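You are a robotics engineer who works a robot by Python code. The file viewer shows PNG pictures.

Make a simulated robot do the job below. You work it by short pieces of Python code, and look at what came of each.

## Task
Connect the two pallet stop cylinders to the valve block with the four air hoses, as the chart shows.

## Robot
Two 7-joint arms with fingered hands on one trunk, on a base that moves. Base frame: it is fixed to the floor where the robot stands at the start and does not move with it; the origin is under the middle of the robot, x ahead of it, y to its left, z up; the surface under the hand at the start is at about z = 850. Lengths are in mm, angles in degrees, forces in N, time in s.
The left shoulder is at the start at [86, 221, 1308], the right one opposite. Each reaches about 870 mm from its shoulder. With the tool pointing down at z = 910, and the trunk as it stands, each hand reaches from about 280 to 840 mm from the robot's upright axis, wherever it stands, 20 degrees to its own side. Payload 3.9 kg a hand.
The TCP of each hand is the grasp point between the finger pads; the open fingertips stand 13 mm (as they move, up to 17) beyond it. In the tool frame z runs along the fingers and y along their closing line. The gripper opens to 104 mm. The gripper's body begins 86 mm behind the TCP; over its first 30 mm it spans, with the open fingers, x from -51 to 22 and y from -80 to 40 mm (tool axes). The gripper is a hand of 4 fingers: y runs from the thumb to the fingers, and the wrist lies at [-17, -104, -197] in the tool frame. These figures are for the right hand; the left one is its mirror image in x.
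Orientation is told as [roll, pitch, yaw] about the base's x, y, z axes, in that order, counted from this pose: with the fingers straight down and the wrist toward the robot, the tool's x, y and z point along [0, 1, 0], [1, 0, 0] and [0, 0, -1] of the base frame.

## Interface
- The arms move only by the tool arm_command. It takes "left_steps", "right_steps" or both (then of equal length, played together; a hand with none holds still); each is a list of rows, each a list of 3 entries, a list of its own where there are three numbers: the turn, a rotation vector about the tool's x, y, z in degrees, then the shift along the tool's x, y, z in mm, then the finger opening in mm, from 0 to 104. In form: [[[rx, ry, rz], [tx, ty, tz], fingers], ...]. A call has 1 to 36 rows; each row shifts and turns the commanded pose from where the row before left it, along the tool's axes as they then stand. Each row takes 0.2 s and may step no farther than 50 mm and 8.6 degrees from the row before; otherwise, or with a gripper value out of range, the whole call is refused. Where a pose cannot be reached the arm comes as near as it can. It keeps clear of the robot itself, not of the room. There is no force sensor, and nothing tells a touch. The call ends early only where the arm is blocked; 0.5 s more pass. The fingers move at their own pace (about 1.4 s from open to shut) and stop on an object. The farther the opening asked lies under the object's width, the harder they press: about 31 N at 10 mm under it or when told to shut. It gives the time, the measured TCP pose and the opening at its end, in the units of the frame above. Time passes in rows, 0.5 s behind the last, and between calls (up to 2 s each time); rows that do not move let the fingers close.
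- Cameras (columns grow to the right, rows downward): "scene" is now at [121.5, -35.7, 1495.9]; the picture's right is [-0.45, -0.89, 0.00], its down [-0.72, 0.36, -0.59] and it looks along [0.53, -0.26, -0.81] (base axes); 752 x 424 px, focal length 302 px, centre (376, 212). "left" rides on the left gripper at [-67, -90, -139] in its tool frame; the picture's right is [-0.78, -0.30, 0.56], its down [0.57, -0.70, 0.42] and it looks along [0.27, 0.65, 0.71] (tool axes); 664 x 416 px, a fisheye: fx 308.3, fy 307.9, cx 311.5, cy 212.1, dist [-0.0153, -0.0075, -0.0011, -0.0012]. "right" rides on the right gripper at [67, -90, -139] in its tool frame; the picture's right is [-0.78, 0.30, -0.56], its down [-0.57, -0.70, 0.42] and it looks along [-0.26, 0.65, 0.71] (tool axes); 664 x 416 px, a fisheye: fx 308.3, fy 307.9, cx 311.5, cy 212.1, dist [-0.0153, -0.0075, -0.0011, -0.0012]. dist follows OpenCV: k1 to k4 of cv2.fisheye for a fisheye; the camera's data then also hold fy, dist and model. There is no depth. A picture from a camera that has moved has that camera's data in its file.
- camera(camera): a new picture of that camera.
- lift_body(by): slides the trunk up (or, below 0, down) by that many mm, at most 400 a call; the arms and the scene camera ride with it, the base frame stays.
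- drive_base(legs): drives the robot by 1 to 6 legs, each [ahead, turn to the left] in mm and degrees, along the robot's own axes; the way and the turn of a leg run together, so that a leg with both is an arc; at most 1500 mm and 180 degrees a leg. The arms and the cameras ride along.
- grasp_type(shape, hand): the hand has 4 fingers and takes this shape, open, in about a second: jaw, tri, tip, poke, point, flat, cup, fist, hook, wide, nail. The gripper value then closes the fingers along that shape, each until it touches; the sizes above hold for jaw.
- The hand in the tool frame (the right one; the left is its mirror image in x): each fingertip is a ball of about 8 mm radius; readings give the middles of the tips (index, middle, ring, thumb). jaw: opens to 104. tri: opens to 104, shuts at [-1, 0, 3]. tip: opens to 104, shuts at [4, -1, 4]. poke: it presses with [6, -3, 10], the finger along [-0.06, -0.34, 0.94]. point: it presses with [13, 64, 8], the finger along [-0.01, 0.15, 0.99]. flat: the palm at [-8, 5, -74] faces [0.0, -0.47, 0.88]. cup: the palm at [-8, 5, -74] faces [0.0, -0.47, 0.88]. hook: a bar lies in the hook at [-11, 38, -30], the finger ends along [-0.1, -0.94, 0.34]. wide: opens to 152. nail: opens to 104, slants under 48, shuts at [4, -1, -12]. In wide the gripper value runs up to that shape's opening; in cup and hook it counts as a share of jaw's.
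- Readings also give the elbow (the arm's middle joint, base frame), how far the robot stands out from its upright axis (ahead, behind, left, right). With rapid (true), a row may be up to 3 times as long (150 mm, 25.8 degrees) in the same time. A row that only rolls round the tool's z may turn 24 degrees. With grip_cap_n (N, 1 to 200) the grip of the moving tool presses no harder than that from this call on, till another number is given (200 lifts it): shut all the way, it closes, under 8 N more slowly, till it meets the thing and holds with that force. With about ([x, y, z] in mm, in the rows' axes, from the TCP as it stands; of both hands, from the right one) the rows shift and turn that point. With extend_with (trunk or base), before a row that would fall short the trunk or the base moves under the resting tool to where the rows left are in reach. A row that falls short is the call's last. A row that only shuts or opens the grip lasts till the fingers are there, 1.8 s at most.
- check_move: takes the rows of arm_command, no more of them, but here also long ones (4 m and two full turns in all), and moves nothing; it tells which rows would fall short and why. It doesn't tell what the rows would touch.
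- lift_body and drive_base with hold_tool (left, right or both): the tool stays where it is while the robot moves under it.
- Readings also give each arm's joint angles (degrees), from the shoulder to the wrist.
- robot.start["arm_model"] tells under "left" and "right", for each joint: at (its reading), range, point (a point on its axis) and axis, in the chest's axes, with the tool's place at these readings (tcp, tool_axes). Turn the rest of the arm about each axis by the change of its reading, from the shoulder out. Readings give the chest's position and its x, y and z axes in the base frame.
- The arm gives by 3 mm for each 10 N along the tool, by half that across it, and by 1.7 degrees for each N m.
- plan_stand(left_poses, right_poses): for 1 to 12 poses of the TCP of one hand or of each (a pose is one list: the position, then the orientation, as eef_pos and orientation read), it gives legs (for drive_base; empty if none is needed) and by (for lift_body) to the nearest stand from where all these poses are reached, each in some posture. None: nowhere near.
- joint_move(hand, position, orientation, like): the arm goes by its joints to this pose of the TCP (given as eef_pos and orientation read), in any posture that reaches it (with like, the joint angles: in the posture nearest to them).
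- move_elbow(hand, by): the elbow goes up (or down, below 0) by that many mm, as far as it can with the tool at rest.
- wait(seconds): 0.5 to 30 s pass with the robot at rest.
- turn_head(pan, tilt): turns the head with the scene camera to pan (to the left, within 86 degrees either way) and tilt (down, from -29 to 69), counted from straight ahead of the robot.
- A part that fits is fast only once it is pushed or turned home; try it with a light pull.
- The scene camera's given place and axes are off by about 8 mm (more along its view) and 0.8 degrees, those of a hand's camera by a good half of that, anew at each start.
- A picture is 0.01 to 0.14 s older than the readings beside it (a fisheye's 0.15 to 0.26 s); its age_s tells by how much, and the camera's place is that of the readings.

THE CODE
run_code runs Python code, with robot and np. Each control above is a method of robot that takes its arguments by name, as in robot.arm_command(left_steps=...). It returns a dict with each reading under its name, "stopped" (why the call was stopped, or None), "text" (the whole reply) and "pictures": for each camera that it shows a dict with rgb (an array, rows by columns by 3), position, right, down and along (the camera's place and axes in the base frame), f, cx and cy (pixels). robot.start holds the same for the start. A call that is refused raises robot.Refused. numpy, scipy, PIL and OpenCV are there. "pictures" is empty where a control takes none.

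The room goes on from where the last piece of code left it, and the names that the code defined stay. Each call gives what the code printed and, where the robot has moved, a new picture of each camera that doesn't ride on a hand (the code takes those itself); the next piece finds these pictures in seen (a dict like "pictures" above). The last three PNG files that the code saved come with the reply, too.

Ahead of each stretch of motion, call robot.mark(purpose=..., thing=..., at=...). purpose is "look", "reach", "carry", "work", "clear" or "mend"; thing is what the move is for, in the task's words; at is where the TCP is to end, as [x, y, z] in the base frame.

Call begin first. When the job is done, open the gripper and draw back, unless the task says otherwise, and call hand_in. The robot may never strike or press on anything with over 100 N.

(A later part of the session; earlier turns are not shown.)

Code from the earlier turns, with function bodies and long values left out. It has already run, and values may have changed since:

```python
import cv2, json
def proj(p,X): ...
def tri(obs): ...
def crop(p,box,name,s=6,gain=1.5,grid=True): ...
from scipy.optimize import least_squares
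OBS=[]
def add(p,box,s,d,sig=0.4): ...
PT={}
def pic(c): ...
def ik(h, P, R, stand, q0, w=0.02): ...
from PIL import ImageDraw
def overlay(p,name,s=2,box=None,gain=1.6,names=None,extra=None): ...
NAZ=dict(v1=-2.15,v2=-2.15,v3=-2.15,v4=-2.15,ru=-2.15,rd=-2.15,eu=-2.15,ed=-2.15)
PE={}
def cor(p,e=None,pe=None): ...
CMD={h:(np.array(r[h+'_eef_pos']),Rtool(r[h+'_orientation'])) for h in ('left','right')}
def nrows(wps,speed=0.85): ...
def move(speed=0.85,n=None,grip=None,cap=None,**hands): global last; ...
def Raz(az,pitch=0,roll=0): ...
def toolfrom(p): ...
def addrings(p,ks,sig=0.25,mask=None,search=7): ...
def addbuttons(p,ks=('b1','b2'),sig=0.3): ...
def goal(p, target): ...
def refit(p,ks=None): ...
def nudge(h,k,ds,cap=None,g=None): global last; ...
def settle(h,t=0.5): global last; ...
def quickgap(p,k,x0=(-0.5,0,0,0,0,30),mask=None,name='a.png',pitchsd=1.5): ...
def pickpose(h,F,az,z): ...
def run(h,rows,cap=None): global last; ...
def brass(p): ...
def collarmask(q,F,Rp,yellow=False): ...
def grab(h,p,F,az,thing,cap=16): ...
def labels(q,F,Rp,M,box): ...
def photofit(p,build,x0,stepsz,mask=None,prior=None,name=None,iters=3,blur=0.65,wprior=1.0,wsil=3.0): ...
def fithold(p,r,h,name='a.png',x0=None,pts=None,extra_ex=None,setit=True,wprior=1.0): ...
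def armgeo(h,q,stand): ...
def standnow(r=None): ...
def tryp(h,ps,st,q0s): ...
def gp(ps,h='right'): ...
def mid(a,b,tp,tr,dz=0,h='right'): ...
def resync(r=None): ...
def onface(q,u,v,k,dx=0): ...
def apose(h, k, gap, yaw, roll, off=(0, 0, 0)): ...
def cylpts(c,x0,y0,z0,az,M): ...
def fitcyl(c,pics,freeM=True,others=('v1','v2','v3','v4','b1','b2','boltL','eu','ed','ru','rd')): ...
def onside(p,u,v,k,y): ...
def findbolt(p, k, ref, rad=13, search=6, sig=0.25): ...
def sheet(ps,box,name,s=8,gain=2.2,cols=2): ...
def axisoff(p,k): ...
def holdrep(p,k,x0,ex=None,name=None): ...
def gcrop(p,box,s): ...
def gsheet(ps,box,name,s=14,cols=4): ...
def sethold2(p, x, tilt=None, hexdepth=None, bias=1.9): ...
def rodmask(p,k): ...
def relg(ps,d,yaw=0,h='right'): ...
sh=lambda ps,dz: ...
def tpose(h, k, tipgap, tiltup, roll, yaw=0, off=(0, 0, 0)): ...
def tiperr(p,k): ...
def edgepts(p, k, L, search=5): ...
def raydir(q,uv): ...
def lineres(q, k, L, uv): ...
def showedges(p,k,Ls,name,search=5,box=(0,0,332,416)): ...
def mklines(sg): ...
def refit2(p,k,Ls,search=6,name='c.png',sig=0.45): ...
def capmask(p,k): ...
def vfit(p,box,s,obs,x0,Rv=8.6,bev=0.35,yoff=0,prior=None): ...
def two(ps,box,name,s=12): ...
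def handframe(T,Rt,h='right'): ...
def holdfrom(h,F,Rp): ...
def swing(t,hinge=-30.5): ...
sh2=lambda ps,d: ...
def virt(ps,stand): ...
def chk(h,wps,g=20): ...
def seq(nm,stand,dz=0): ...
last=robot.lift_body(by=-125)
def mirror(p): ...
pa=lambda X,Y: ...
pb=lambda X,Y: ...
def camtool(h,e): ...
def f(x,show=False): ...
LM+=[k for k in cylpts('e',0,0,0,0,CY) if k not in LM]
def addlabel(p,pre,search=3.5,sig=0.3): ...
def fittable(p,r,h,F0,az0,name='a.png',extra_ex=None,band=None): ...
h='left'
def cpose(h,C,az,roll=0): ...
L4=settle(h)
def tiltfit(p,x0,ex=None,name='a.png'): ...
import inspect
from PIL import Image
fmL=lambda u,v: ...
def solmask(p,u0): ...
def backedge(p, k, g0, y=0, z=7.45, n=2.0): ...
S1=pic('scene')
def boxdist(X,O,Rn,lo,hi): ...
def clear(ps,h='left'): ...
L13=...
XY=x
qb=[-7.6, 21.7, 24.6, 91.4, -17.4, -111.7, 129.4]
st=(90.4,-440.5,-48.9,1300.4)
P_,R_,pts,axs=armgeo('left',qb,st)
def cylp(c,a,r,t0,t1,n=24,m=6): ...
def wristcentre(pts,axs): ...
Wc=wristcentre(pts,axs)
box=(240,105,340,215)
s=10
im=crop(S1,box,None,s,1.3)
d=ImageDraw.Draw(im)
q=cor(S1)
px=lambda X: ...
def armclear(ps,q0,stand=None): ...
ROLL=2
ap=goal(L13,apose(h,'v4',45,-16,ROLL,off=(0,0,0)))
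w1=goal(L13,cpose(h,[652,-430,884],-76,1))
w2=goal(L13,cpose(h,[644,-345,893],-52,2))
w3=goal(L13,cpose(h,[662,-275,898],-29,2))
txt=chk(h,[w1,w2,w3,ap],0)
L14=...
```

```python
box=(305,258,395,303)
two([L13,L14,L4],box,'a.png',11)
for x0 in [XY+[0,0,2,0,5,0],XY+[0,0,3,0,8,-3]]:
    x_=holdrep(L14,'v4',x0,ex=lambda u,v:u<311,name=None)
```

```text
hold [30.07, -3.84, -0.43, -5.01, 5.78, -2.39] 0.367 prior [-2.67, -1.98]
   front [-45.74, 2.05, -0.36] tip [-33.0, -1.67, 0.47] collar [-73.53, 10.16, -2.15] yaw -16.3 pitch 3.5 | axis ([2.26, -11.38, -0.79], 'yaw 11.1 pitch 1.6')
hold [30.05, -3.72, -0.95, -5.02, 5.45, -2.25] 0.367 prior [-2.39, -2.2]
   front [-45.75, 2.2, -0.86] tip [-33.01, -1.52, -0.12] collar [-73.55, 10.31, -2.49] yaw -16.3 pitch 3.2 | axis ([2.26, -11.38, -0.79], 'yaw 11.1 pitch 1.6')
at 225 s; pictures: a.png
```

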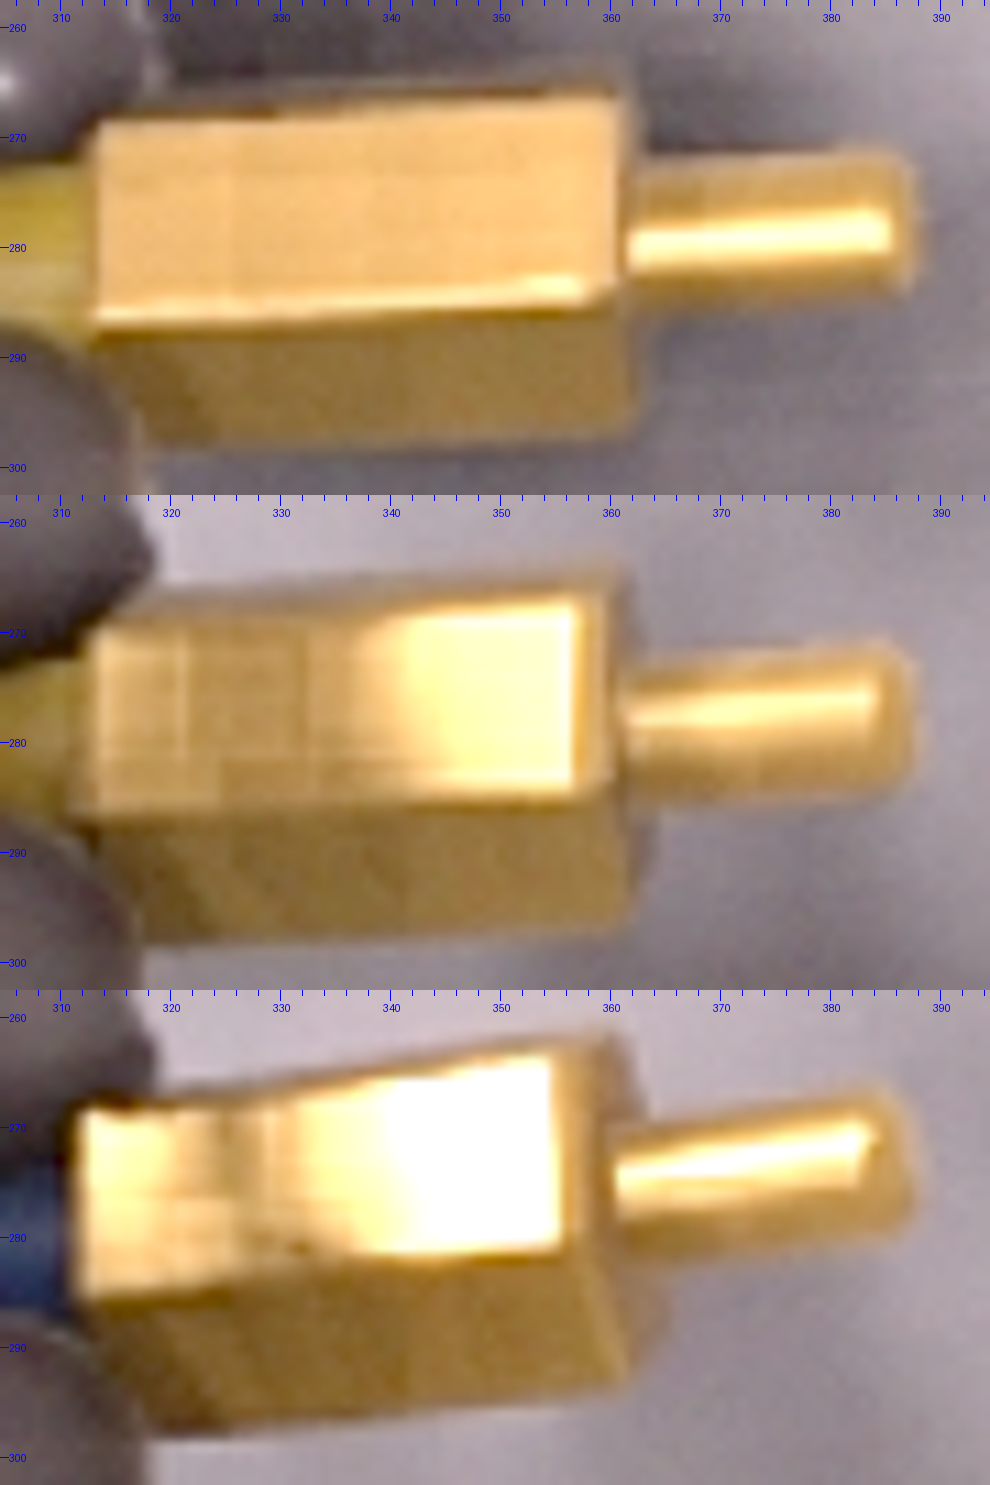

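```python
XY=x_
sethold2(L14,XY,bias=1.7)
add(L14,(0,0),2,{'boltR':(1027,637)},sig=0.5); refit(L14)
for tl,yw in [(0,0),(1.5,-1),(2.5,-2)]:
    print(tl,yw,armclear(tpose(h,'v4',-13.3-2,tl,ROLL,yw),last['left_joint angles']))
pr=goal(L14,tpose(h,'v4',3.5,1.5,ROLL,-1,off=(0,0,-0.3))); m_=mid(CMD[h],pr,.6,.65,h=h)
txt=chk(h,[m_,pr,(pr[0]+[24,-5,0],pr[1])],0); print(txt)
if 'every row' in txt:
    robot.mark(purpose='carry',thing='yellow hose plug to valve port 4',at=pr[0].tolist())
    move(left=[m_,pr],n=6)
    L15=settle(h); addbuttons(L15); refit(L15)
    overlay(L15,'b.png',2,names=['v1','v2','v3','v4','b1','b2','boltR'])
    two([L14,L15],box,'c.png',11)
```

```text
e [0.0, -0.34, 0.94] fit tilt 6.8 hexdepth -1.05 -> [30.24, -4.27, 0.66] yaw -5.0 pitch 5.5
pe [0.83, 3.33, -0.43, -0.16, -0.21, 0.05] res [0.3, 0.1, -0.7, -0.1, 0.3, -0.0, 0.5, 0.1] true-cmd [ 0.8  1.3 -1.7]
0 0 ({'wcyl': 28, 'wred': 33, 'fcyl': 22, 'fred': 38, 'acyl': 54, 'ared': 70}, [5.0, 5.0, 39.0, 92.0, -37.0, -104.0, 120.0], np.float64(0.0), 'minz', 130)
1.5 -1 ({'wcyl': 33, 'wred': 41, 'fcyl': 32, 'fred': 47, 'acyl': 64, 'ared': 79}, [2.0, 6.0, 36.0, 94.0, -33.0, -103.0, 123.0], np.float64(0.0), 'minz', 129)
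2.5 -2 ({'wcyl': 38, 'wred': 47, 'fcyl': 39, 'fred': 54, 'acyl': 71, 'ared': 86}, [-1.0, 8.0, 33.0, 95.0, -30.0, -103.0, 125.0], np.float64(0.0), 'minz', 128)
every row is in reach
left [ 718.  -258.9  889.3] dP [ 1.  -0.5  0.3] dR [0.0, 0.01, 0.03] w 4.7 q [-9.1, 15.7, 23.0, 100.0, -18.0, -111.0, 133.9] elb [355.2, -269.1, 1026.3]
   tips [-7.6, 7.3, -12.0] [1.2, -12.6, -13.9]
t 226.5 stopped None chest [88.9, -440.9, 1302.1]
left [ 717.7 -258.9  889.2] dP [ 0.7 -0.5  0.2] dR [-0.09, -0.03, -0.17] w 4.7 q [-9.1, 15.7, 23.0, 100.1, -18.0, -110.9, 133.8] elb [354.6, -270.4, 1025.3]
   tips [-7.6, 7.3, -12.0] [1.2, -12.6, -13.9]
t 227.0 stopped None chest [88.9, -440.8, 1302.1]
   chest x-axis [0.6575, -0.7534, -0.0002]
b1 [2.12, -0.23]; b2 [4.67, 3.59]; 
pe [-0.59, 3.28, -0.77, -0.13, 0.03, 0.02] res [0.1, 0.5, -0.1, -0.3] true-cmd [ 0.7  1.8 -0.4]
at 227 s; pictures: scene, b.png, c.png
```

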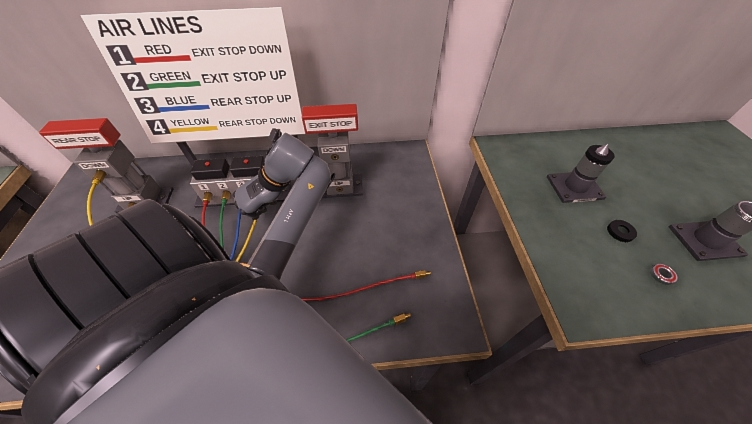

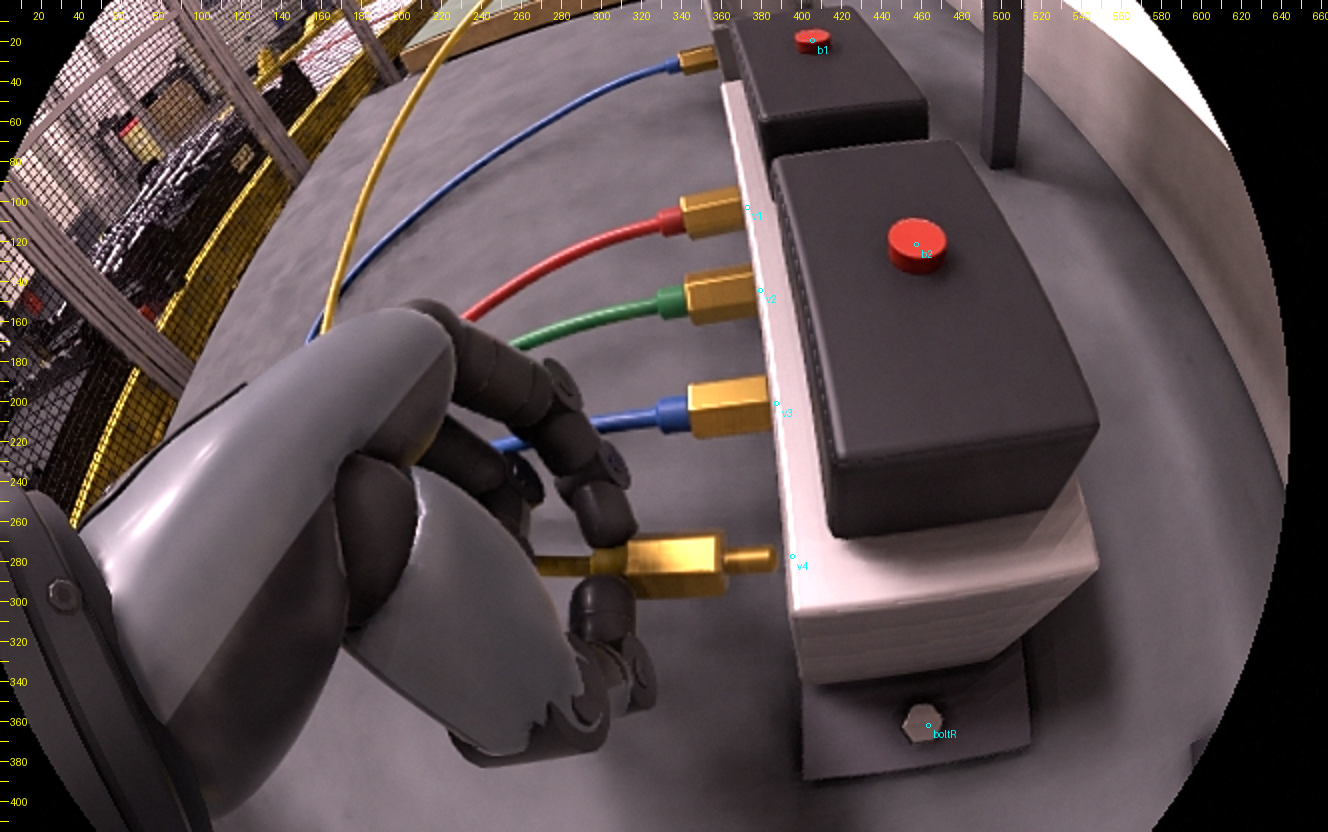

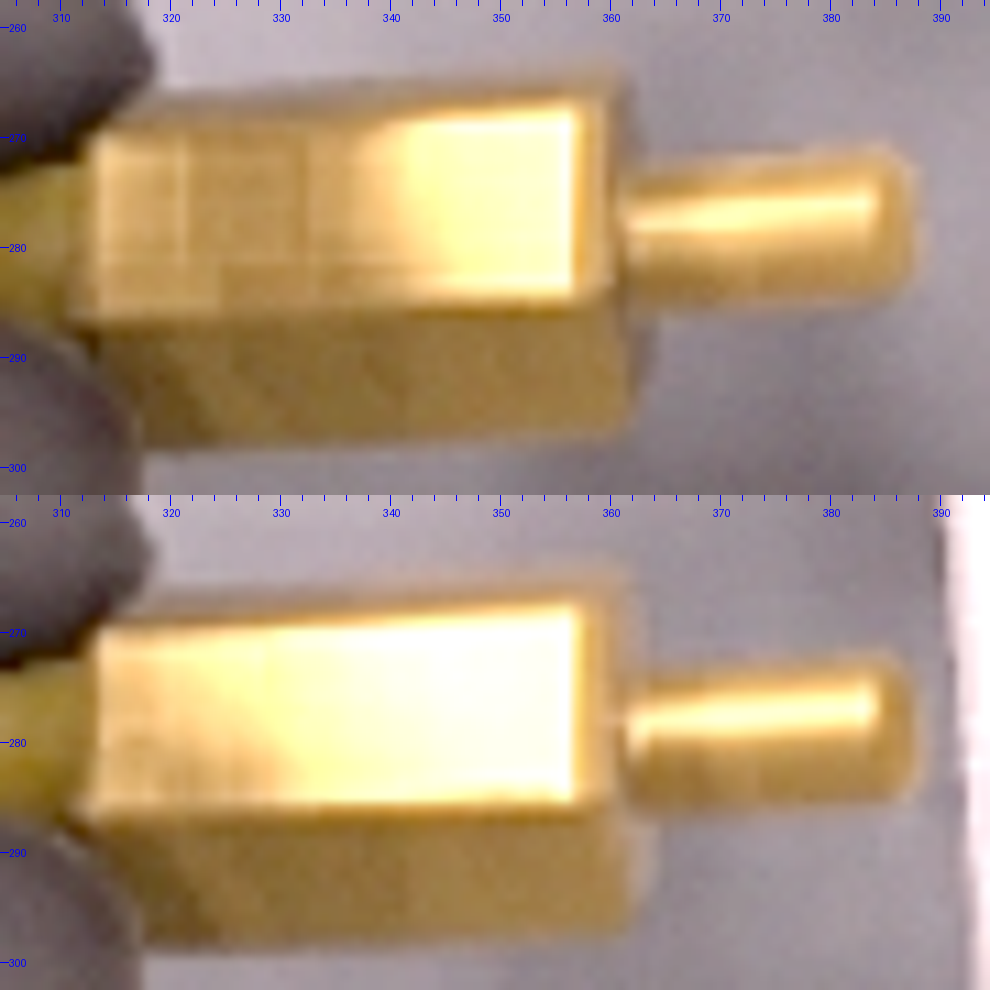

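```python
ims=[crop(L4,(522,369,562,409),None,12,2.2),crop(L14,(494,298,534,338),None,12,2.2),crop(L15,(441,341,481,381),None,12,2.2)]
S_=Image.new('RGB',(1440,480))
for i,(im,p,b) in enumerate(zip(ims,[L4,L14,L15],[(522,369),(494,298),(441,341)])):
    d=ImageDraw.Draw(im); x_,y_=(proj(cor(p),PT['boltR'])-b+.5)*12; d.ellipse([x_-3,y_-3,x_+3,y_+3],outline=(0,255,255)); S_.paste(im,(480*i,0))
S_.save('a.png')
for p in [L14,L15]:
    for k,r_ in [('v3',3),('v2',39),('v1',9)]: xx=quickgap(p,k,(-0.3,0,0,0,0,r_),name=None)
x=holdrep(L15,'v4',XY,ex=lambda u,v:(u<311)|(u>390),name=None)
tiperr(L15,'v4')
```

```text
v3 gap/y/z/yaw/pitch/roll [-0.36, 0.3, 0.12, -1.57, -0.25, 5.49] 0.164
v2 gap/y/z/yaw/pitch/roll [0.04, 0.15, 0.04, -0.02, 0.03, 39.12] 0.139
v1 gap/y/z/yaw/pitch/roll [-0.23, 0.07, 0.04, 2.23, 0.02, 6.84] 0.152
v3 gap/y/z/yaw/pitch/roll [-0.5, 0.74, 0.19, -1.86, -0.1, 8.27] 0.163
v2 gap/y/z/yaw/pitch/roll [-0.25, 0.28, 0.08, -1.15, 0.07, 39.57] 0.124
v1 gap/y/z/yaw/pitch/roll [-0.23, 0.09, 0.07, 1.32, -0.16, 8.64] 0.17
hold [29.92, -4.68, 0.71, -6.16, 5.98, -2.34] 0.332 prior [-3.26, -1.29]
   front [-17.11, 0.12, 0.55] tip [-3.83, -0.45, 0.9] collar [-46.07, 1.35, -0.22] yaw -2.4 pitch 1.5 | axis ([-0.02, -2.84, -2.13], 'yaw -3.8 pitch 4.4')
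tip end [-3.52, 0.32, 0.67] collar [-45.8, 1.2, -0.0] yaw -1.3 pitch 1.0
at 227 s; pictures: a.png
```

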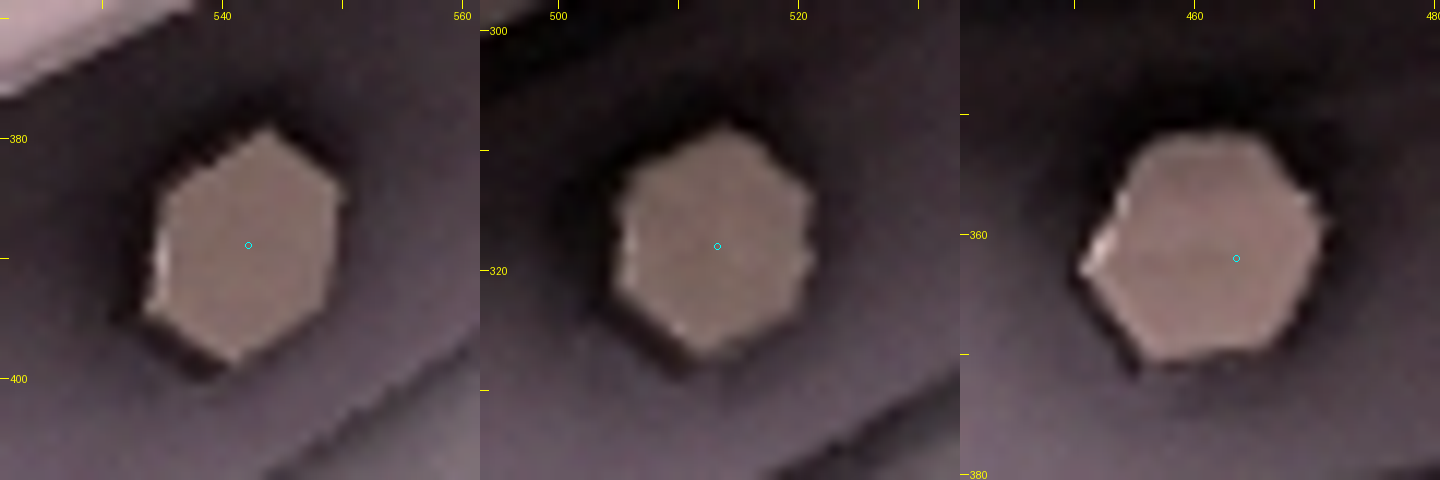

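```python
bs=[(517,346),(470,243),(378,285)]
S_=Image.new('RGB',(1440,960))
for i,(p,b) in enumerate(zip([L4,L14,L15],bs)):
    S_.paste(crop(p,(b[0],b[1],b[0]+40,b[1]+40),None,12,1.4),(480*i,0))
bs2=[(455,375),(450,340),(382,368)]
for i,(p,b) in enumerate(zip([L4,L14,L15],bs2)):
    S_.paste(crop(p,(b[0],b[1],b[0]+40,b[1]+40),None,12,2.4),(480*i,480))
S_.save('a.png')
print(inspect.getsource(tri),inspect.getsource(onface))
```

```text
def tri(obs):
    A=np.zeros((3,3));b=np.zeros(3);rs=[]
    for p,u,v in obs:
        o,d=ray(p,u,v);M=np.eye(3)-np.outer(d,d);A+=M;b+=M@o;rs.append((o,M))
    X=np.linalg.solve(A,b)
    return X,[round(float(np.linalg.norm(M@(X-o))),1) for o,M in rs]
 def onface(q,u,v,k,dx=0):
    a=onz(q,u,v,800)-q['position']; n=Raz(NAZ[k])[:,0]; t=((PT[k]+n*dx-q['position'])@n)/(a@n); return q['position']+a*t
at 227 s; pictures: a.png
```

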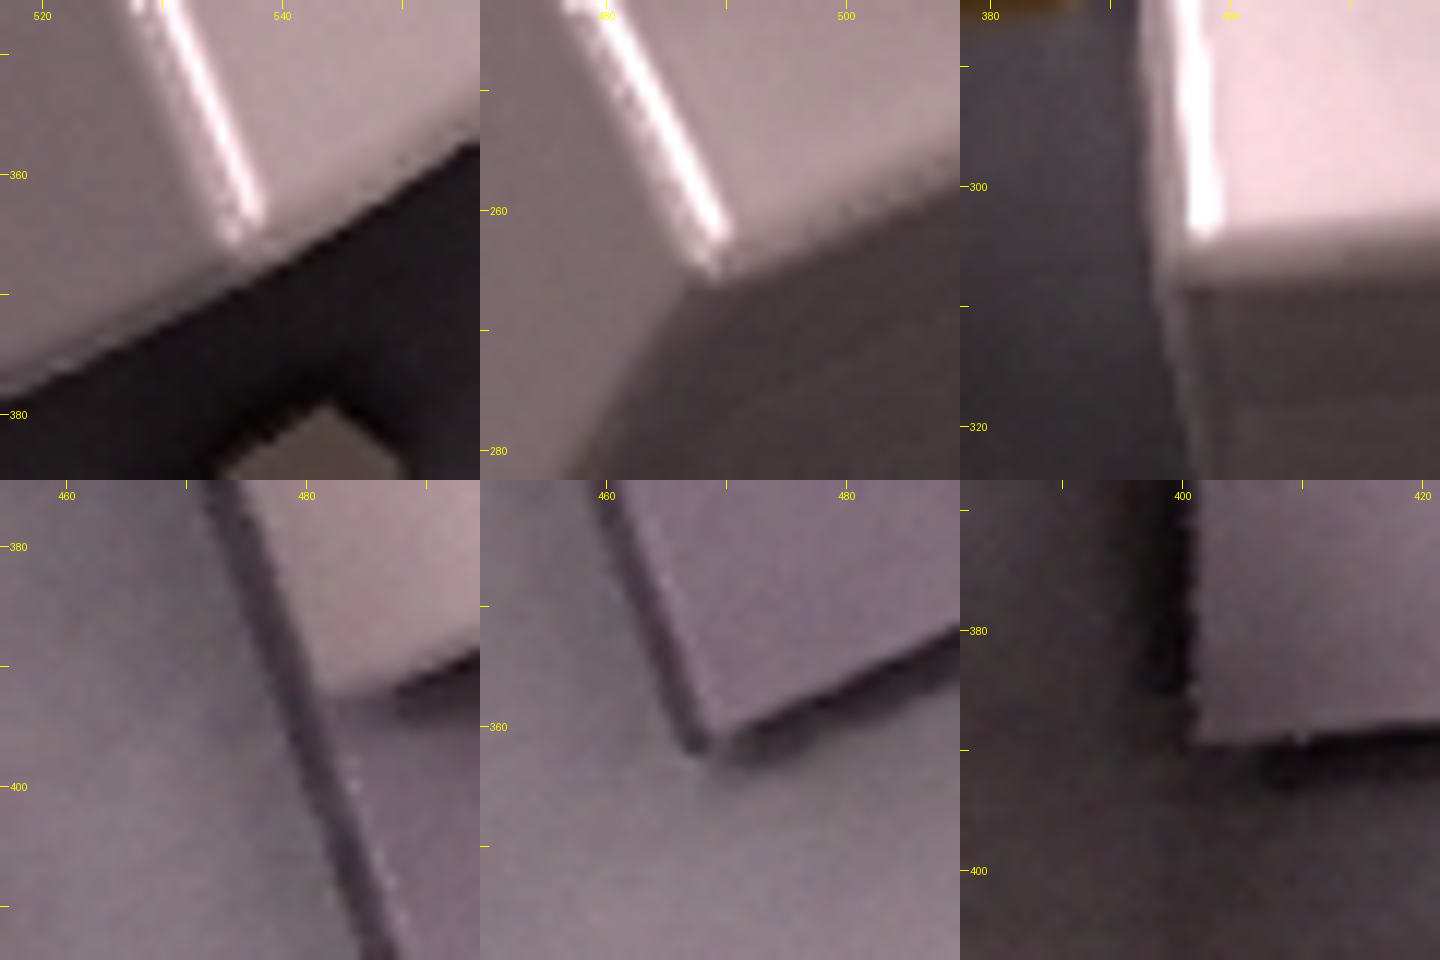

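```python
new={'vcT':[(L4,537.2,364.0),(L14,489.25,262.5),(L15,397.9,304.3)],'vpF':[(L14,468.8,361.0),(L15,401.25,389.4)],'boltR':[(L4,542.2,388.9),(L14,513,317.6),(L15,460.8,360.9)]}
OBS[:]=[o for o in OBS if o[1] not in new]
for k,ob in new.items():
    X,r_=tri([(cor(p),u,v) for p,u,v in ob]); print(k,X,r_); PT[k]=X
    for p,u,v in ob: OBS.append((p,k,u,v,0.4))
    if k not in LM: LM.append(k)
def minib(pics,free):
    ob=[o for o in OBS if any(o[0] is p for p in pics) and o[1] in LM]
    def f(x):
        pe={id(p):x[6*i:6*i+6] for i,p in enumerate(pics)}; P=dict(PT); n=6*len(pics)
        for i,k in enumerate(free): P[k]=x[n+3*i:n+3*i+3]
        r=[(proj(cor(o[0],None,pe[id(o[0])]),P[o[1]])-o[2:4])/o[4] for o in ob]
        A=np.array(list(pe.values())); m=A.mean(0)
        return np.r_[np.ravel(r),((A-m)/[.8,.8,.8,.15,.15,.15]).ravel(),m/[3,3,2,.25,.25,.25]]
    x0=np.r_[np.ravel([PE.get(id(p),np.zeros(6)) for p in pics]),np.ravel([PT[k] for k in free])]
    sol=least_squares(f,x0); n=6*len(pics)
    for i,p in enumerate(pics): PE[id(p)]=sol.x[6*i:6*i+6]; print('pe',np.round(PE[id(p)],2).tolist())
    for i,k in enumerate(free): PT[k]=sol.x[n+3*i:n+3*i+3]; print(k,PT[k])
    print([(o[1],np.round(sol.fun[2*i:2*i+2]*o[4],1).tolist()) for i,o in enumerate(ob)])
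minib([L4,L14,L15],list(new))
xx=quickgap(L15,'v3',(-0.3,0,0,0,0,6),name=None)
tiperr(L15,'v4'); sethold2(L15,x,tilt=6.8,hexdepth=0.8); tiperr(L15,'v4')
```

```text
vcT [ 765.6 -288.   941.2] [0.0, 0.1, 0.1]
vpF [ 762.9 -318.3  860.8] [0.2, 0.2]
boltR [ 798. -307.  865.] [0.2, 0.4, 0.3]
pe [-0.21, 4.14, -1.06, -0.31, -0.15, 0.02]
pe [0.65, 3.53, -0.49, -0.2, -0.27, -0.01]
pe [-0.89, 3.28, -0.52, -0.26, -0.17, 0.02]
vcT [ 765.7 -288.   940.9]
vpF [ 763.3 -318.5  859.4]
boltR [ 798.5 -307.1  863.9]
[('v3', [-0.0, 0.1]), ('v4', [0.1, -0.1]), ('b1', [0.1, -0.1]), ('b2', [-0.2, -0.0]), ('b1', [0.0, -0.0]), ('b2', [-0.0, -0.0]), ('v4', [0.1, 0.1]), ('b1', [0.0, 0.0]), ('b2', [-0.1, -0.0]), ('vcT', [0.0, -0.1]), ('vcT', [-0.0, -0.0]), ('vcT', [-0.0, 0.1]), ('vpF', [0.0, 0.1]), ('vpF', [-0.0, -0.1]), ('boltR', [-0.0, 0.1]), ('boltR', [-0.1, -0.2]), ('boltR', [0.1, 0.1])]
v3 gap/y/z/yaw/pitch/roll [-0.29, 0.54, 0.14, -1.62, -0.04, 8.39] 0.145
tip end [-3.3, -0.01, 0.77] collar [-45.6, 0.9, -0.1] yaw -1.3 pitch 1.2
e [0.0, -0.34, 0.94] fit tilt 7.7 hexdepth 0.65 -> [29.96, -4.66, 0.68] yaw -5.9 pitch 5.1
tip end [-3.55, -0.57, 0.72] collar [-45.8, 0.9, 0.1] yaw -2.1 pitch 0.9
at 227 s; pictures: none, as the robot has not moved
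```

```python
XY=x
robot.mark(purpose='work',thing='yellow hose plug into valve port 4',at=(CMD[h][0]+Raz(NAZ['v4'])@[7,0.1,-0.9]).tolist())
nudge(h,'v4',[[1.3,0.1,-0.9],[2,0,0],[2,0,0],[1.7,0,0]])
L16=settle(h); addbuttons(L16); refit(L16)
def showlm(p,ks,name,half=14,s=12,gain=1.8):
    S_=Image.new('RGB',(2*half*s*len(ks),2*half*s)); out={}
    for i,k in enumerate(ks):
        uv=proj(cor(p),PT[k]); b=np.round(uv).astype(int)-half; im=crop(p,(b[0],b[1],b[0]+2*half,b[1]+2*half),None,s,gain); d=ImageDraw.Draw(im)
        x_,y_=(uv-b+.5)*s; d.ellipse([x_-3,y_-3,x_+3,y_+3],outline=(0,255,255)); S_.paste(im,(2*half*s*i,0)); out[k]=np.round(uv,1).tolist()
    S_.save(name); print(out)
def track(p,k,ref,rad=9,search=5,sig=0.4):
    o=[o for o in OBS if o[0] is ref and o[1]==k][0]; g=lambda p:np.sqrt(cv2.GaussianBlur(p['rgb'].astype(np.float32),(0,0),0.7).mean(-1))
    T=cv2.getRectSubPix(g(ref),(2*rad+1,2*rad+1),(float(o[2]),float(o[3]))); uv=proj(cor(p),PT[k]); I=cv2.getRectSubPix(g(p),(2*(rad+search)+1,)*2,(float(uv[0]),float(uv[1])))
    C=cv2.matchTemplate(I,T,cv2.TM_CCOEFF_NORMED); j,i=np.unravel_index(C.argmax(),C.shape)
    if not(0<i<2*search and 0<j<2*search) or C.max()<0.8: print(k,'not found',C.max()); return
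    sp=lambda a,b,c:0.5*(a-c)/(a-2*b+c)
    d=np.array([i+sp(*C[j,i-1:i+2])-search,j+sp(*C[j-1:j+2,i])-search]); print(k,np.round(d,2).tolist(),round(float(C.max()),2),end='; ')
    OBS[:]=[x for x in OBS if not(x[0] is p and x[1]==k)]; OBS.append((p,k,*(uv+d),sig))
track(L16,'boltR',L15,rad=13); track(L16,'vcT',L15,sig=0.6); refit(L16)
ue=proj(cor(L16),PT['v4']+[0,0,41])[0]; print(ue)
x=holdrep(L16,'v4',XY,ex=lambda u,v:(u>ue-2.5)|(u<311),name='a.png')
sethold2(L16,x,bias=1.0); e=tiperr(L16,'v4')
two([L15,L16],(295,245,395,305),'b.png',10)
```

```text
left [ 723.2 -259.2  887.6] dP [-0.8 -0.6 -0.5] dR [-0.03, 0.1, -0.08] w 4.7 q [-8.3, 16.2, 23.2, 98.5, -17.7, -110.4, 133.8] elb [362.3, -274.1, 1028.1]
   tips [-7.6, 7.3, -12.0] [1.2, -12.6, -13.9]
t 228.2 stopped None chest [88.5, -440.7, 1302.1]
left [ 723.3 -259.3  887.7] dP [-0.7 -0.7 -0.4] dR [-0.03, 0.1, -0.08] w 4.7 q [-8.3, 16.2, 23.2, 98.5, -17.8, -110.4, 133.9] elb [358.9, -273.4, 1024.5]
   tips [-7.6, 7.3, -12.0] [1.2, -12.6, -13.9]
t 228.7 stopped None chest [88.5, -440.7, 1302.1]
   chest x-axis [0.6576, -0.7533, 0.0001]
b1 [1.1, 0.83]; b2 [2.87, 5.66]; 
pe [0.07, 3.71, -0.34, -0.13, 0.01, 0.01] res [0.1, 0.5, -0.0, -0.3] true-cmd [-0.3  2.2 -1.3]
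boltR [-0.85, -0.5] 0.97; vcT [-0.11, -0.34] 0.99; pe [-0.13, 3.63, -0.13, -0.2, -0.15, 0.03] res [0.2, 0.4, -0.3, -0.2, 0.6, 0.2, -0.2, -0.2] true-cmd [-0.1  1.9 -1.3]
373.8770848900515
hold [29.32, -4.11, -0.39, -5.82, 4.79, -2.92] 0.37 prior [-2.58, -1.57]
   front [-11.71, 0.87, -2.18] tip [1.58, 0.39, -2.05] collar [-40.69, 1.92, -2.44] yaw -2.1 pitch 0.5 | axis ([-0.17, -2.97, -0.35], 'yaw -3.8 pitch 4.2')
e [0.0, -0.34, 0.94] fit tilt 6.5 hexdepth -0.32 -> [29.44, -4.43, 0.55] yaw -5.8 pitch 4.8
tip end [1.79, 0.16, -1.16] collar [-40.5, 1.6, -1.5] yaw -2.1 pitch 0.5
at 229 s; pictures: scene, a.png, b.png
```

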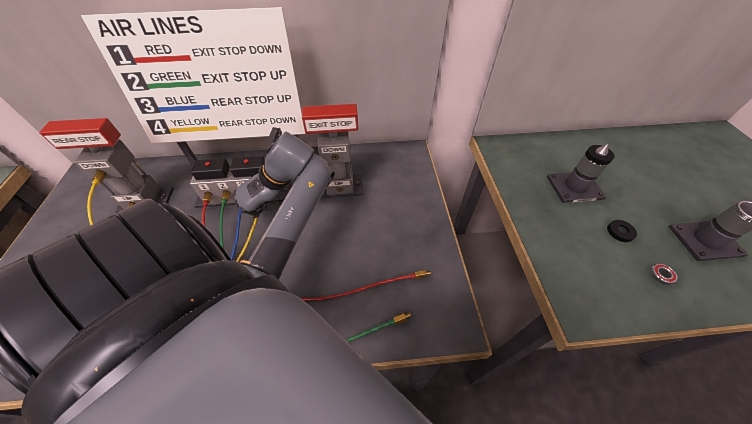

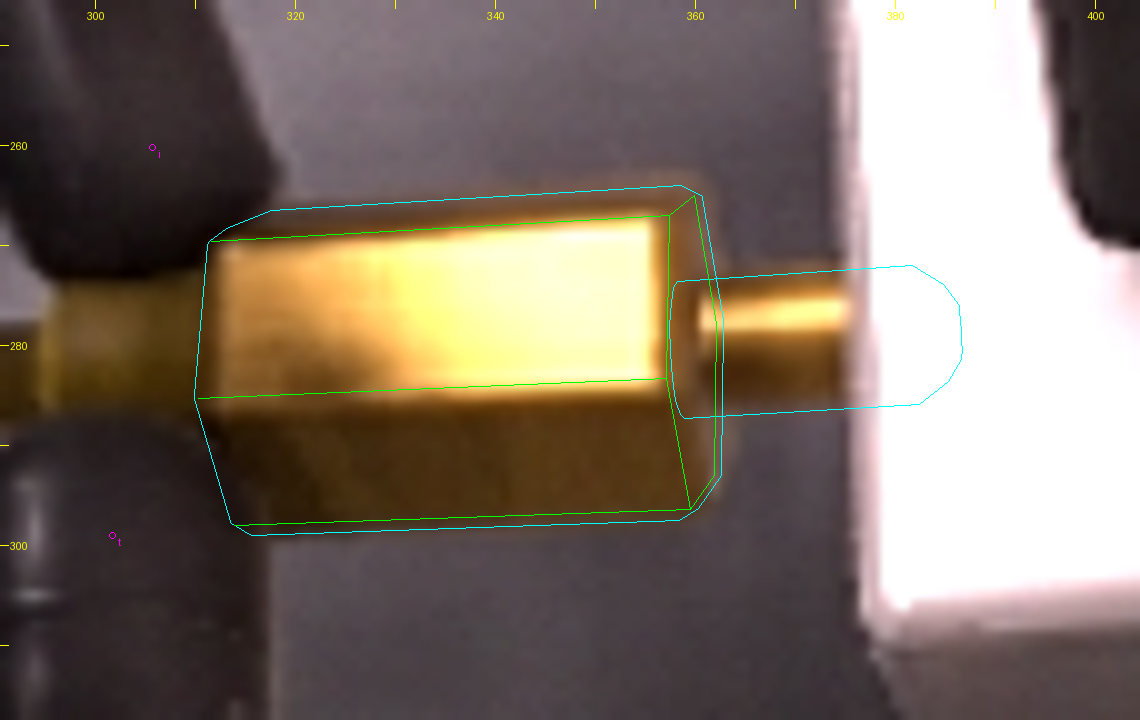

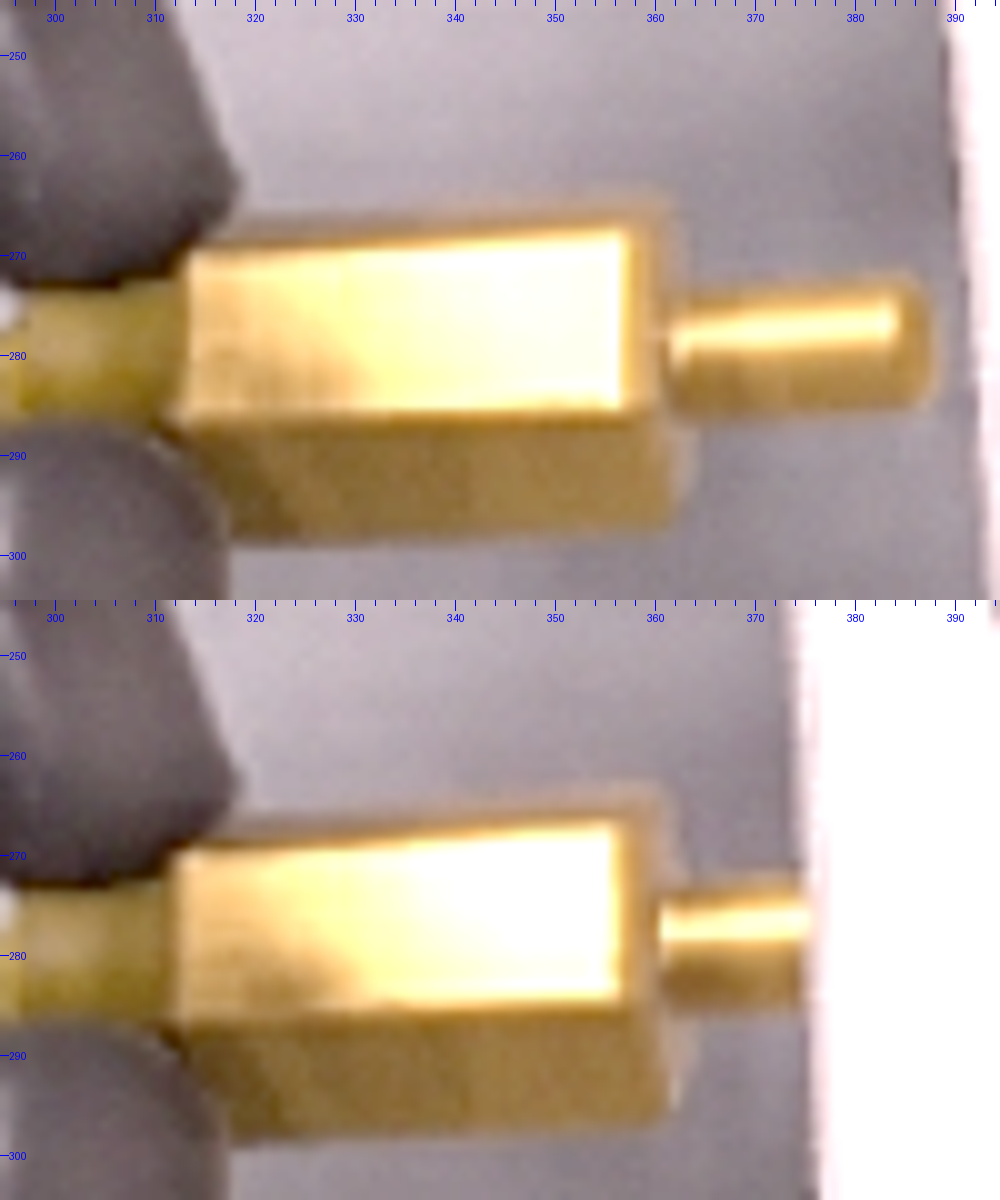

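```python
robot.mark(purpose='work',thing='yellow hose plug into valve port 4',at=(CMD[h][0]+Raz(NAZ['v4'])@[20,-4,0]).tolist())
nudge(h,'v4',[[2.4,-0.9,0.2],[2.4,-0.7,0.1],[2.4,-0.5,0],[2.4,-0.4,0]],cap=22)
L17=settle(h); addbuttons(L17); refit(L17); track(L17,'boltR',L16,rad=13); track(L17,'vcT',L16,sig=0.6); refit(L17)
print(backedge(L17,'v4',5.5),backedge(L17,'v3',0), axisoff(L17,'v4'))
print(armclear(toolfrom(L17),last['left_joint angles']))
Image.fromarray(L17['rgb']).resize((1328,832),Image.LANCZOS).save('c.png')
two([L16,L17],(285,245,385,305),'b.png',10)
```

```text
left [ 730.1 -258.7  887.7] dP [-3.4  2.7 -0.7] dR [-0.13, 0.07, 0.12] w 2.8 q [-7.0, 16.9, 23.4, 96.8, -17.6, -110.4, 133.9] elb [366.4, -274.7, 1026.0]
   tips [-8.0, 8.1, -10.6] [0.8, -10.0, -14.6]
t 229.9 stopped None chest [86.7, -439.6, 1300.7]
left [ 730.5 -258.6  887.7] dP [-3.   2.8 -0.7] dR [-0.13, 0.07, 0.22] w 2.5 q [-7.0, 16.9, 23.4, 96.7, -17.6, -110.4, 133.9] elb [367.7, -277.2, 1024.5]
   tips [-8.0, 8.1, -10.6] [2.2, -9.4, -14.5]
t 230.4 stopped None chest [86.9, -439.5, 1300.7]
   chest x-axis [0.6579, -0.7531, 0.0011]
b1 [-0.78, 0.67]; b2 [-0.14, 4.91]; 
pe [0.73, 3.18, -0.4, -0.13, -0.01, -0.04] res [0.2, 0.5, -0.1, -0.3] true-cmd [-3.9  4.8 -1.9]
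boltR [-0.87, -0.54] 0.99; vcT [0.35, -0.73] 0.99; pe [0.48, 2.99, -0.11, -0.2, -0.17, -0.04] res [0.3, 0.6, -0.1, -0.3, 0.7, -0.1, -0.7, 0.1] true-cmd [-3.7  4.4 -1.9]
[5.8 5.8 5.8 5.8 5.8] [-0.2 -0.2 -0.1 -0.1 -0.1] ([-0.19, -2.82, -0.13], 'yaw -4.1 pitch 4.3')
({'wcyl': 37, 'wred': 46, 'fcyl': 36, 'fred': 52, 'acyl': 68, 'ared': 83}, [2.0, 5.0, 37.0, 94.0, -35.0, -104.0, 121.0], np.float64(0.0), 'minz', 128)
at 230 s; pictures: scene, c.png, b.png
```

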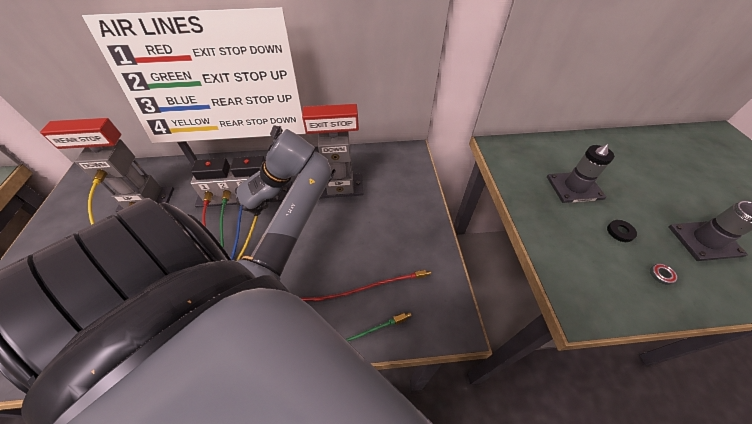

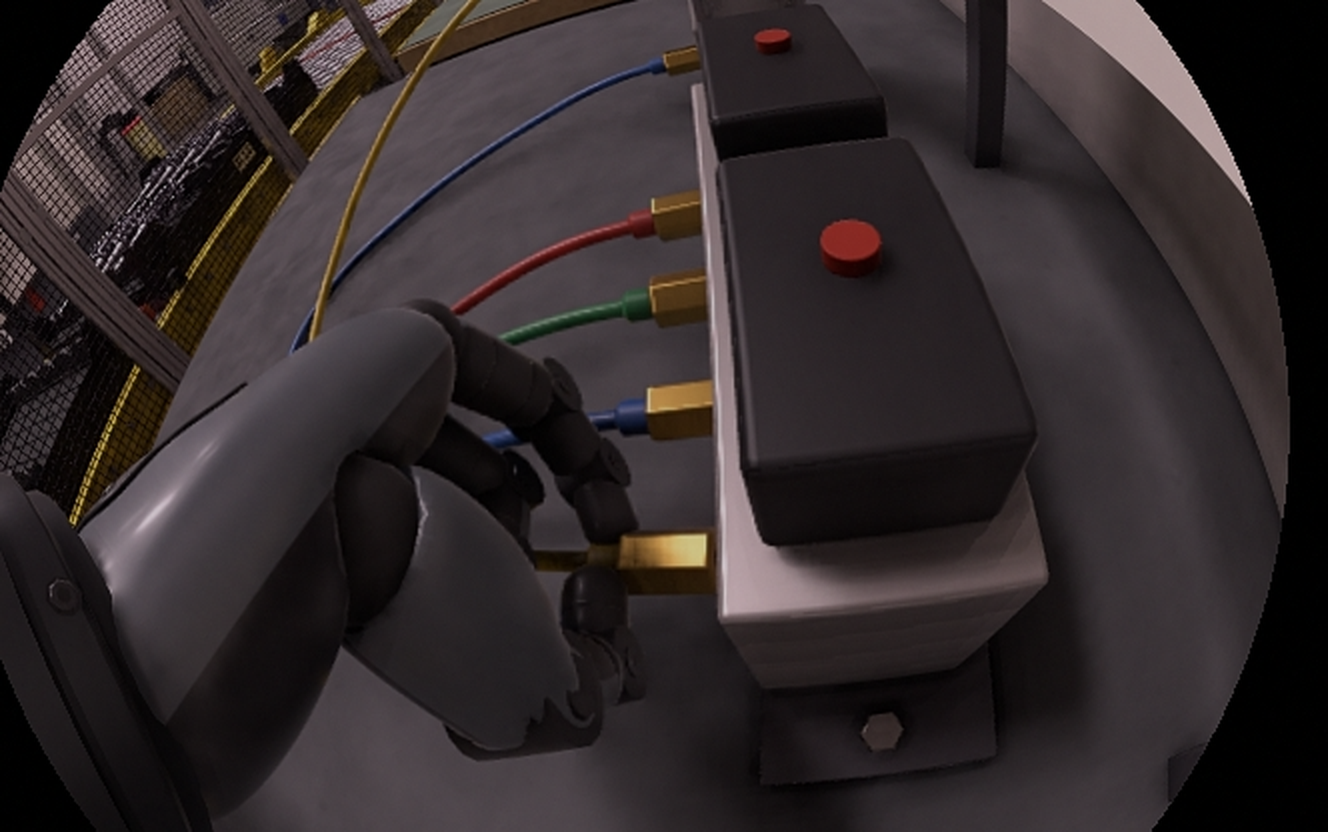

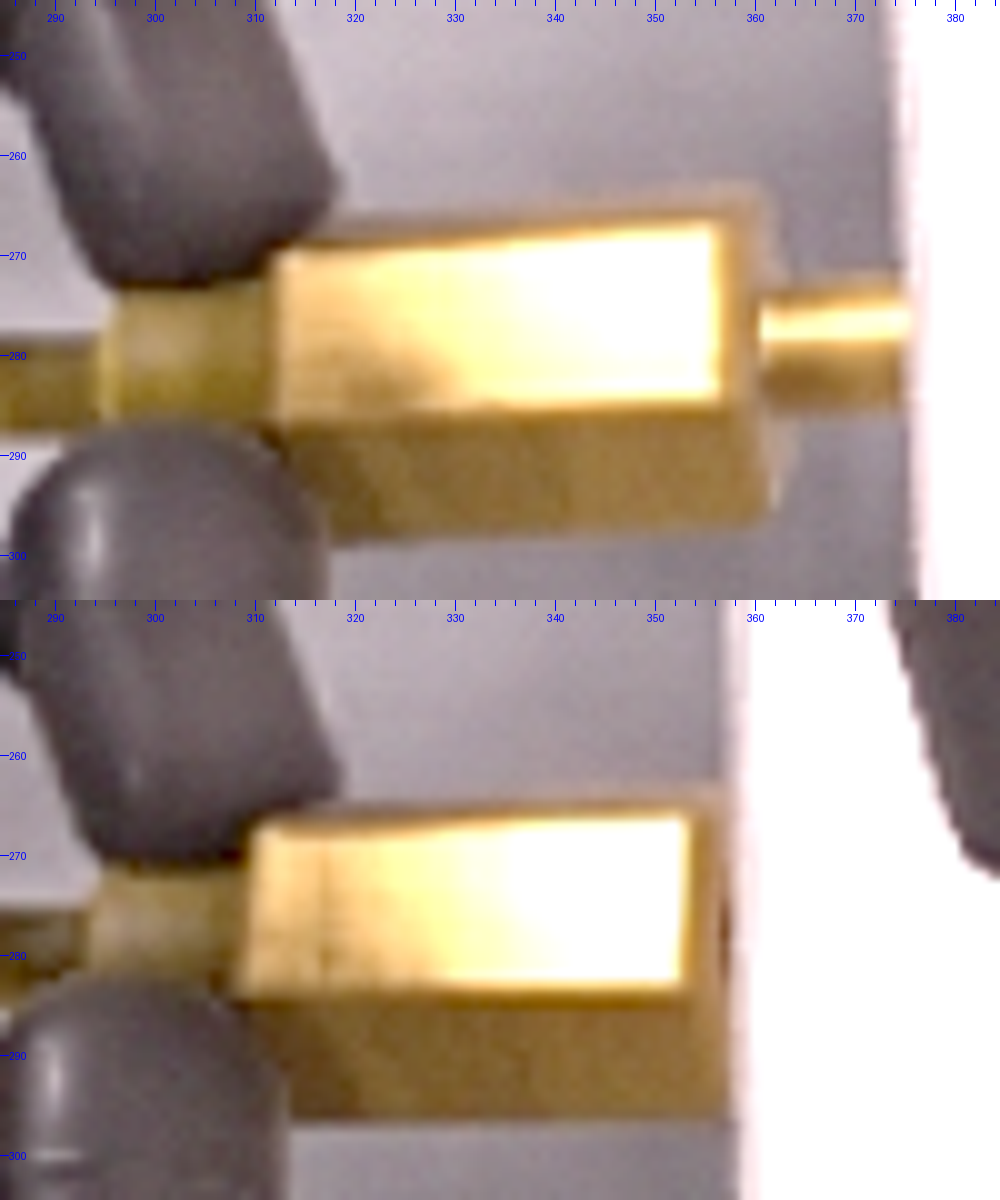

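```python
nudge(h,'v4',[[2.4,-0.7,0.2],[2.4,-0.6,0.1],[2.4,-0.5,0],[2.4,-0.3,0],[1.5,-0.1,0],[0.8,0,0]],cap=22)
L18=settle(h); addbuttons(L18); refit(L18); track(L18,'boltR',L17,rad=13); track(L18,'vcT',L17,sig=0.6); refit(L18)
print(backedge(L18,'v4',0),backedge(L18,'v3',0), axisoff(L18,'v4'))
two([L17,L18],(285,185,385,305),'b.png',6)
```

```text
left [ 737. -261.  888.] dP [-8.3  3.1 -0.7] dR [-0.07, 0.19, 0.62] w 1.8 q [-5.3, 17.8, 23.7, 94.4, -17.4, -110.3, 134.0] elb [378.0, -279.3, 1024.4]
   tips [-7.6, 8.7, -10.8] [2.0, -8.3, -14.9]
t 231.9 stopped None chest [84.5, -440.2, 1302.7]
left [ 737.  -261.   887.9] dP [-8.3  3.1 -0.8] dR [-0.07, 0.19, 0.62] w 1.8 q [-5.3, 17.8, 23.7, 94.5, -17.4, -110.4, 134.0] elb [378.0, -279.3, 1024.4]
   tips [-7.6, 8.7, -10.8] [3.2, -9.8, -15.2]
t 232.4 stopped None chest [84.9, -440.2, 1302.8]
   chest x-axis [0.6577, -0.7533, 0.0026]
b1 [-0.3, -0.35]; b2 [0.26, 3.19]; 
pe [0.36, 2.89, -0.76, -0.16, 0.0, 0.01] res [0.1, 0.6, -0.0, -0.3] true-cmd [-8.8  5.2 -1. ]
boltR [-0.64, -0.1] 0.97; vcT [1.02, -0.5] 1.0; pe [0.16, 2.75, -0.6, -0.18, -0.11, -0.01] res [0.1, 0.8, 0.2, -0.4, 0.8, -0.5, -1.7, 0.2] true-cmd [-8.7  5.1 -0.9]
[0.7 0.6 0.6 0.1 0.1] [0.1 0.1 0.2 0.2 0.3] ([0.02, -1.15, -1.41], 'yaw -4.5 pitch 4.5')
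at 232 s; pictures: scene, b.png
```

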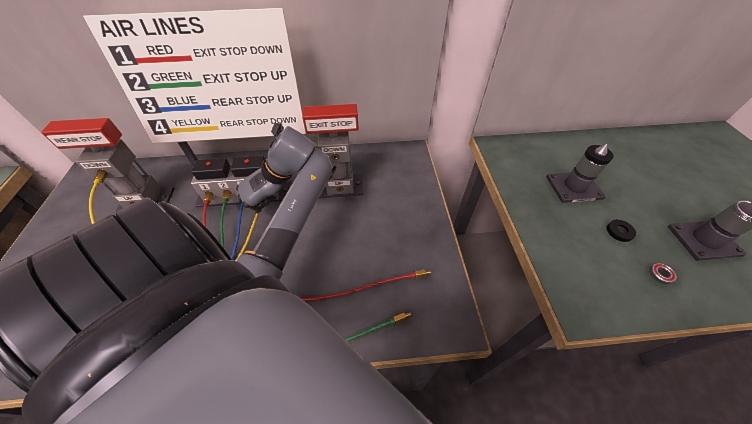

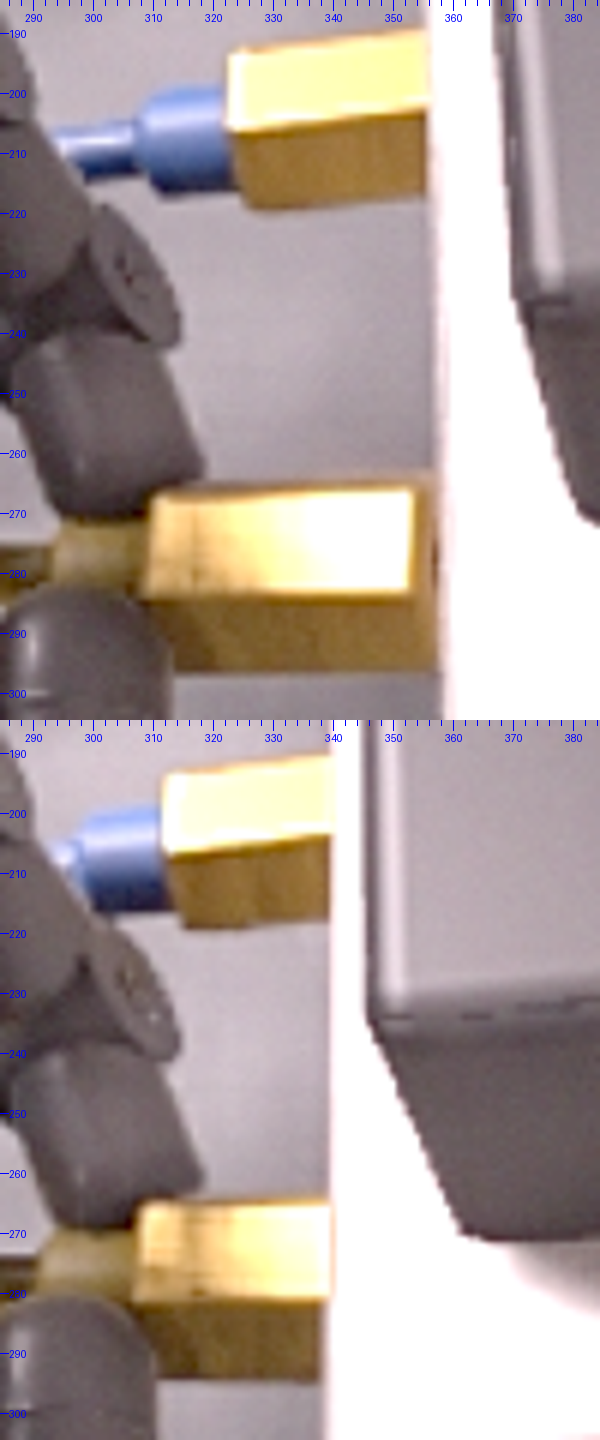

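```python
robot.mark(purpose='work',thing='light pull on yellow plug in valve port 4',at=(CMD[h][0]+Raz(NAZ['v4'])@[-13.3,4,0]).tolist())
nudge(h,'v4',[[-4,1.5,0],[-4,1.5,0],[-3,0.8,0],[-2.3,0.2,0],[0,0,0]],cap=16)
L19=pic(h); addbuttons(L19); refit(L19); track(L19,'boltR',L17,rad=13); refit(L19)
print(backedge(L19,'v4',0),backedge(L19,'v3',0))
two([L18,L19],(285,185,385,305),'b.png',6)
S20=pic('scene')
crop(S20,(340,250,440,350),'a.png',10,1.5)
```

```text
left [ 735.  -260.9  888.3] dP [ 2.8 -1.3 -0.4] dR [-0.22, 0.03, 0.12] w 1.6 q [-6.5, 17.0, 23.8, 96.5, -17.8, -110.2, 133.6] elb [369.0, -277.2, 1027.8]
   tips [-8.4, 7.7, -10.1] [1.8, -10.6, -14.5]
t 233.4 stopped None chest [88.7, -440.1, 1300.6]
b1 [0.63, 0.18]; b2 [1.26, 3.48]; 
pe [0.13, 2.52, -0.33, -0.12, 0.0, 0.07] res [-0.1, 0.5, 0.1, -0.3] true-cmd [ 2.8  0.9 -1.1]
boltR [-0.84, -0.39] 0.98; pe [-0.01, 2.4, -0.13, -0.18, -0.15, 0.1] res [0.1, 0.5, -0.2, -0.3, 0.5, 0.1] true-cmd [ 3.1  0.6 -1.1]
[0.1 0.1 0.1 0.1 0.2] [ 0.4  0.3  0.1 -0.1 -0.1]
at 233 s; pictures: scene, b.png, a.png
```

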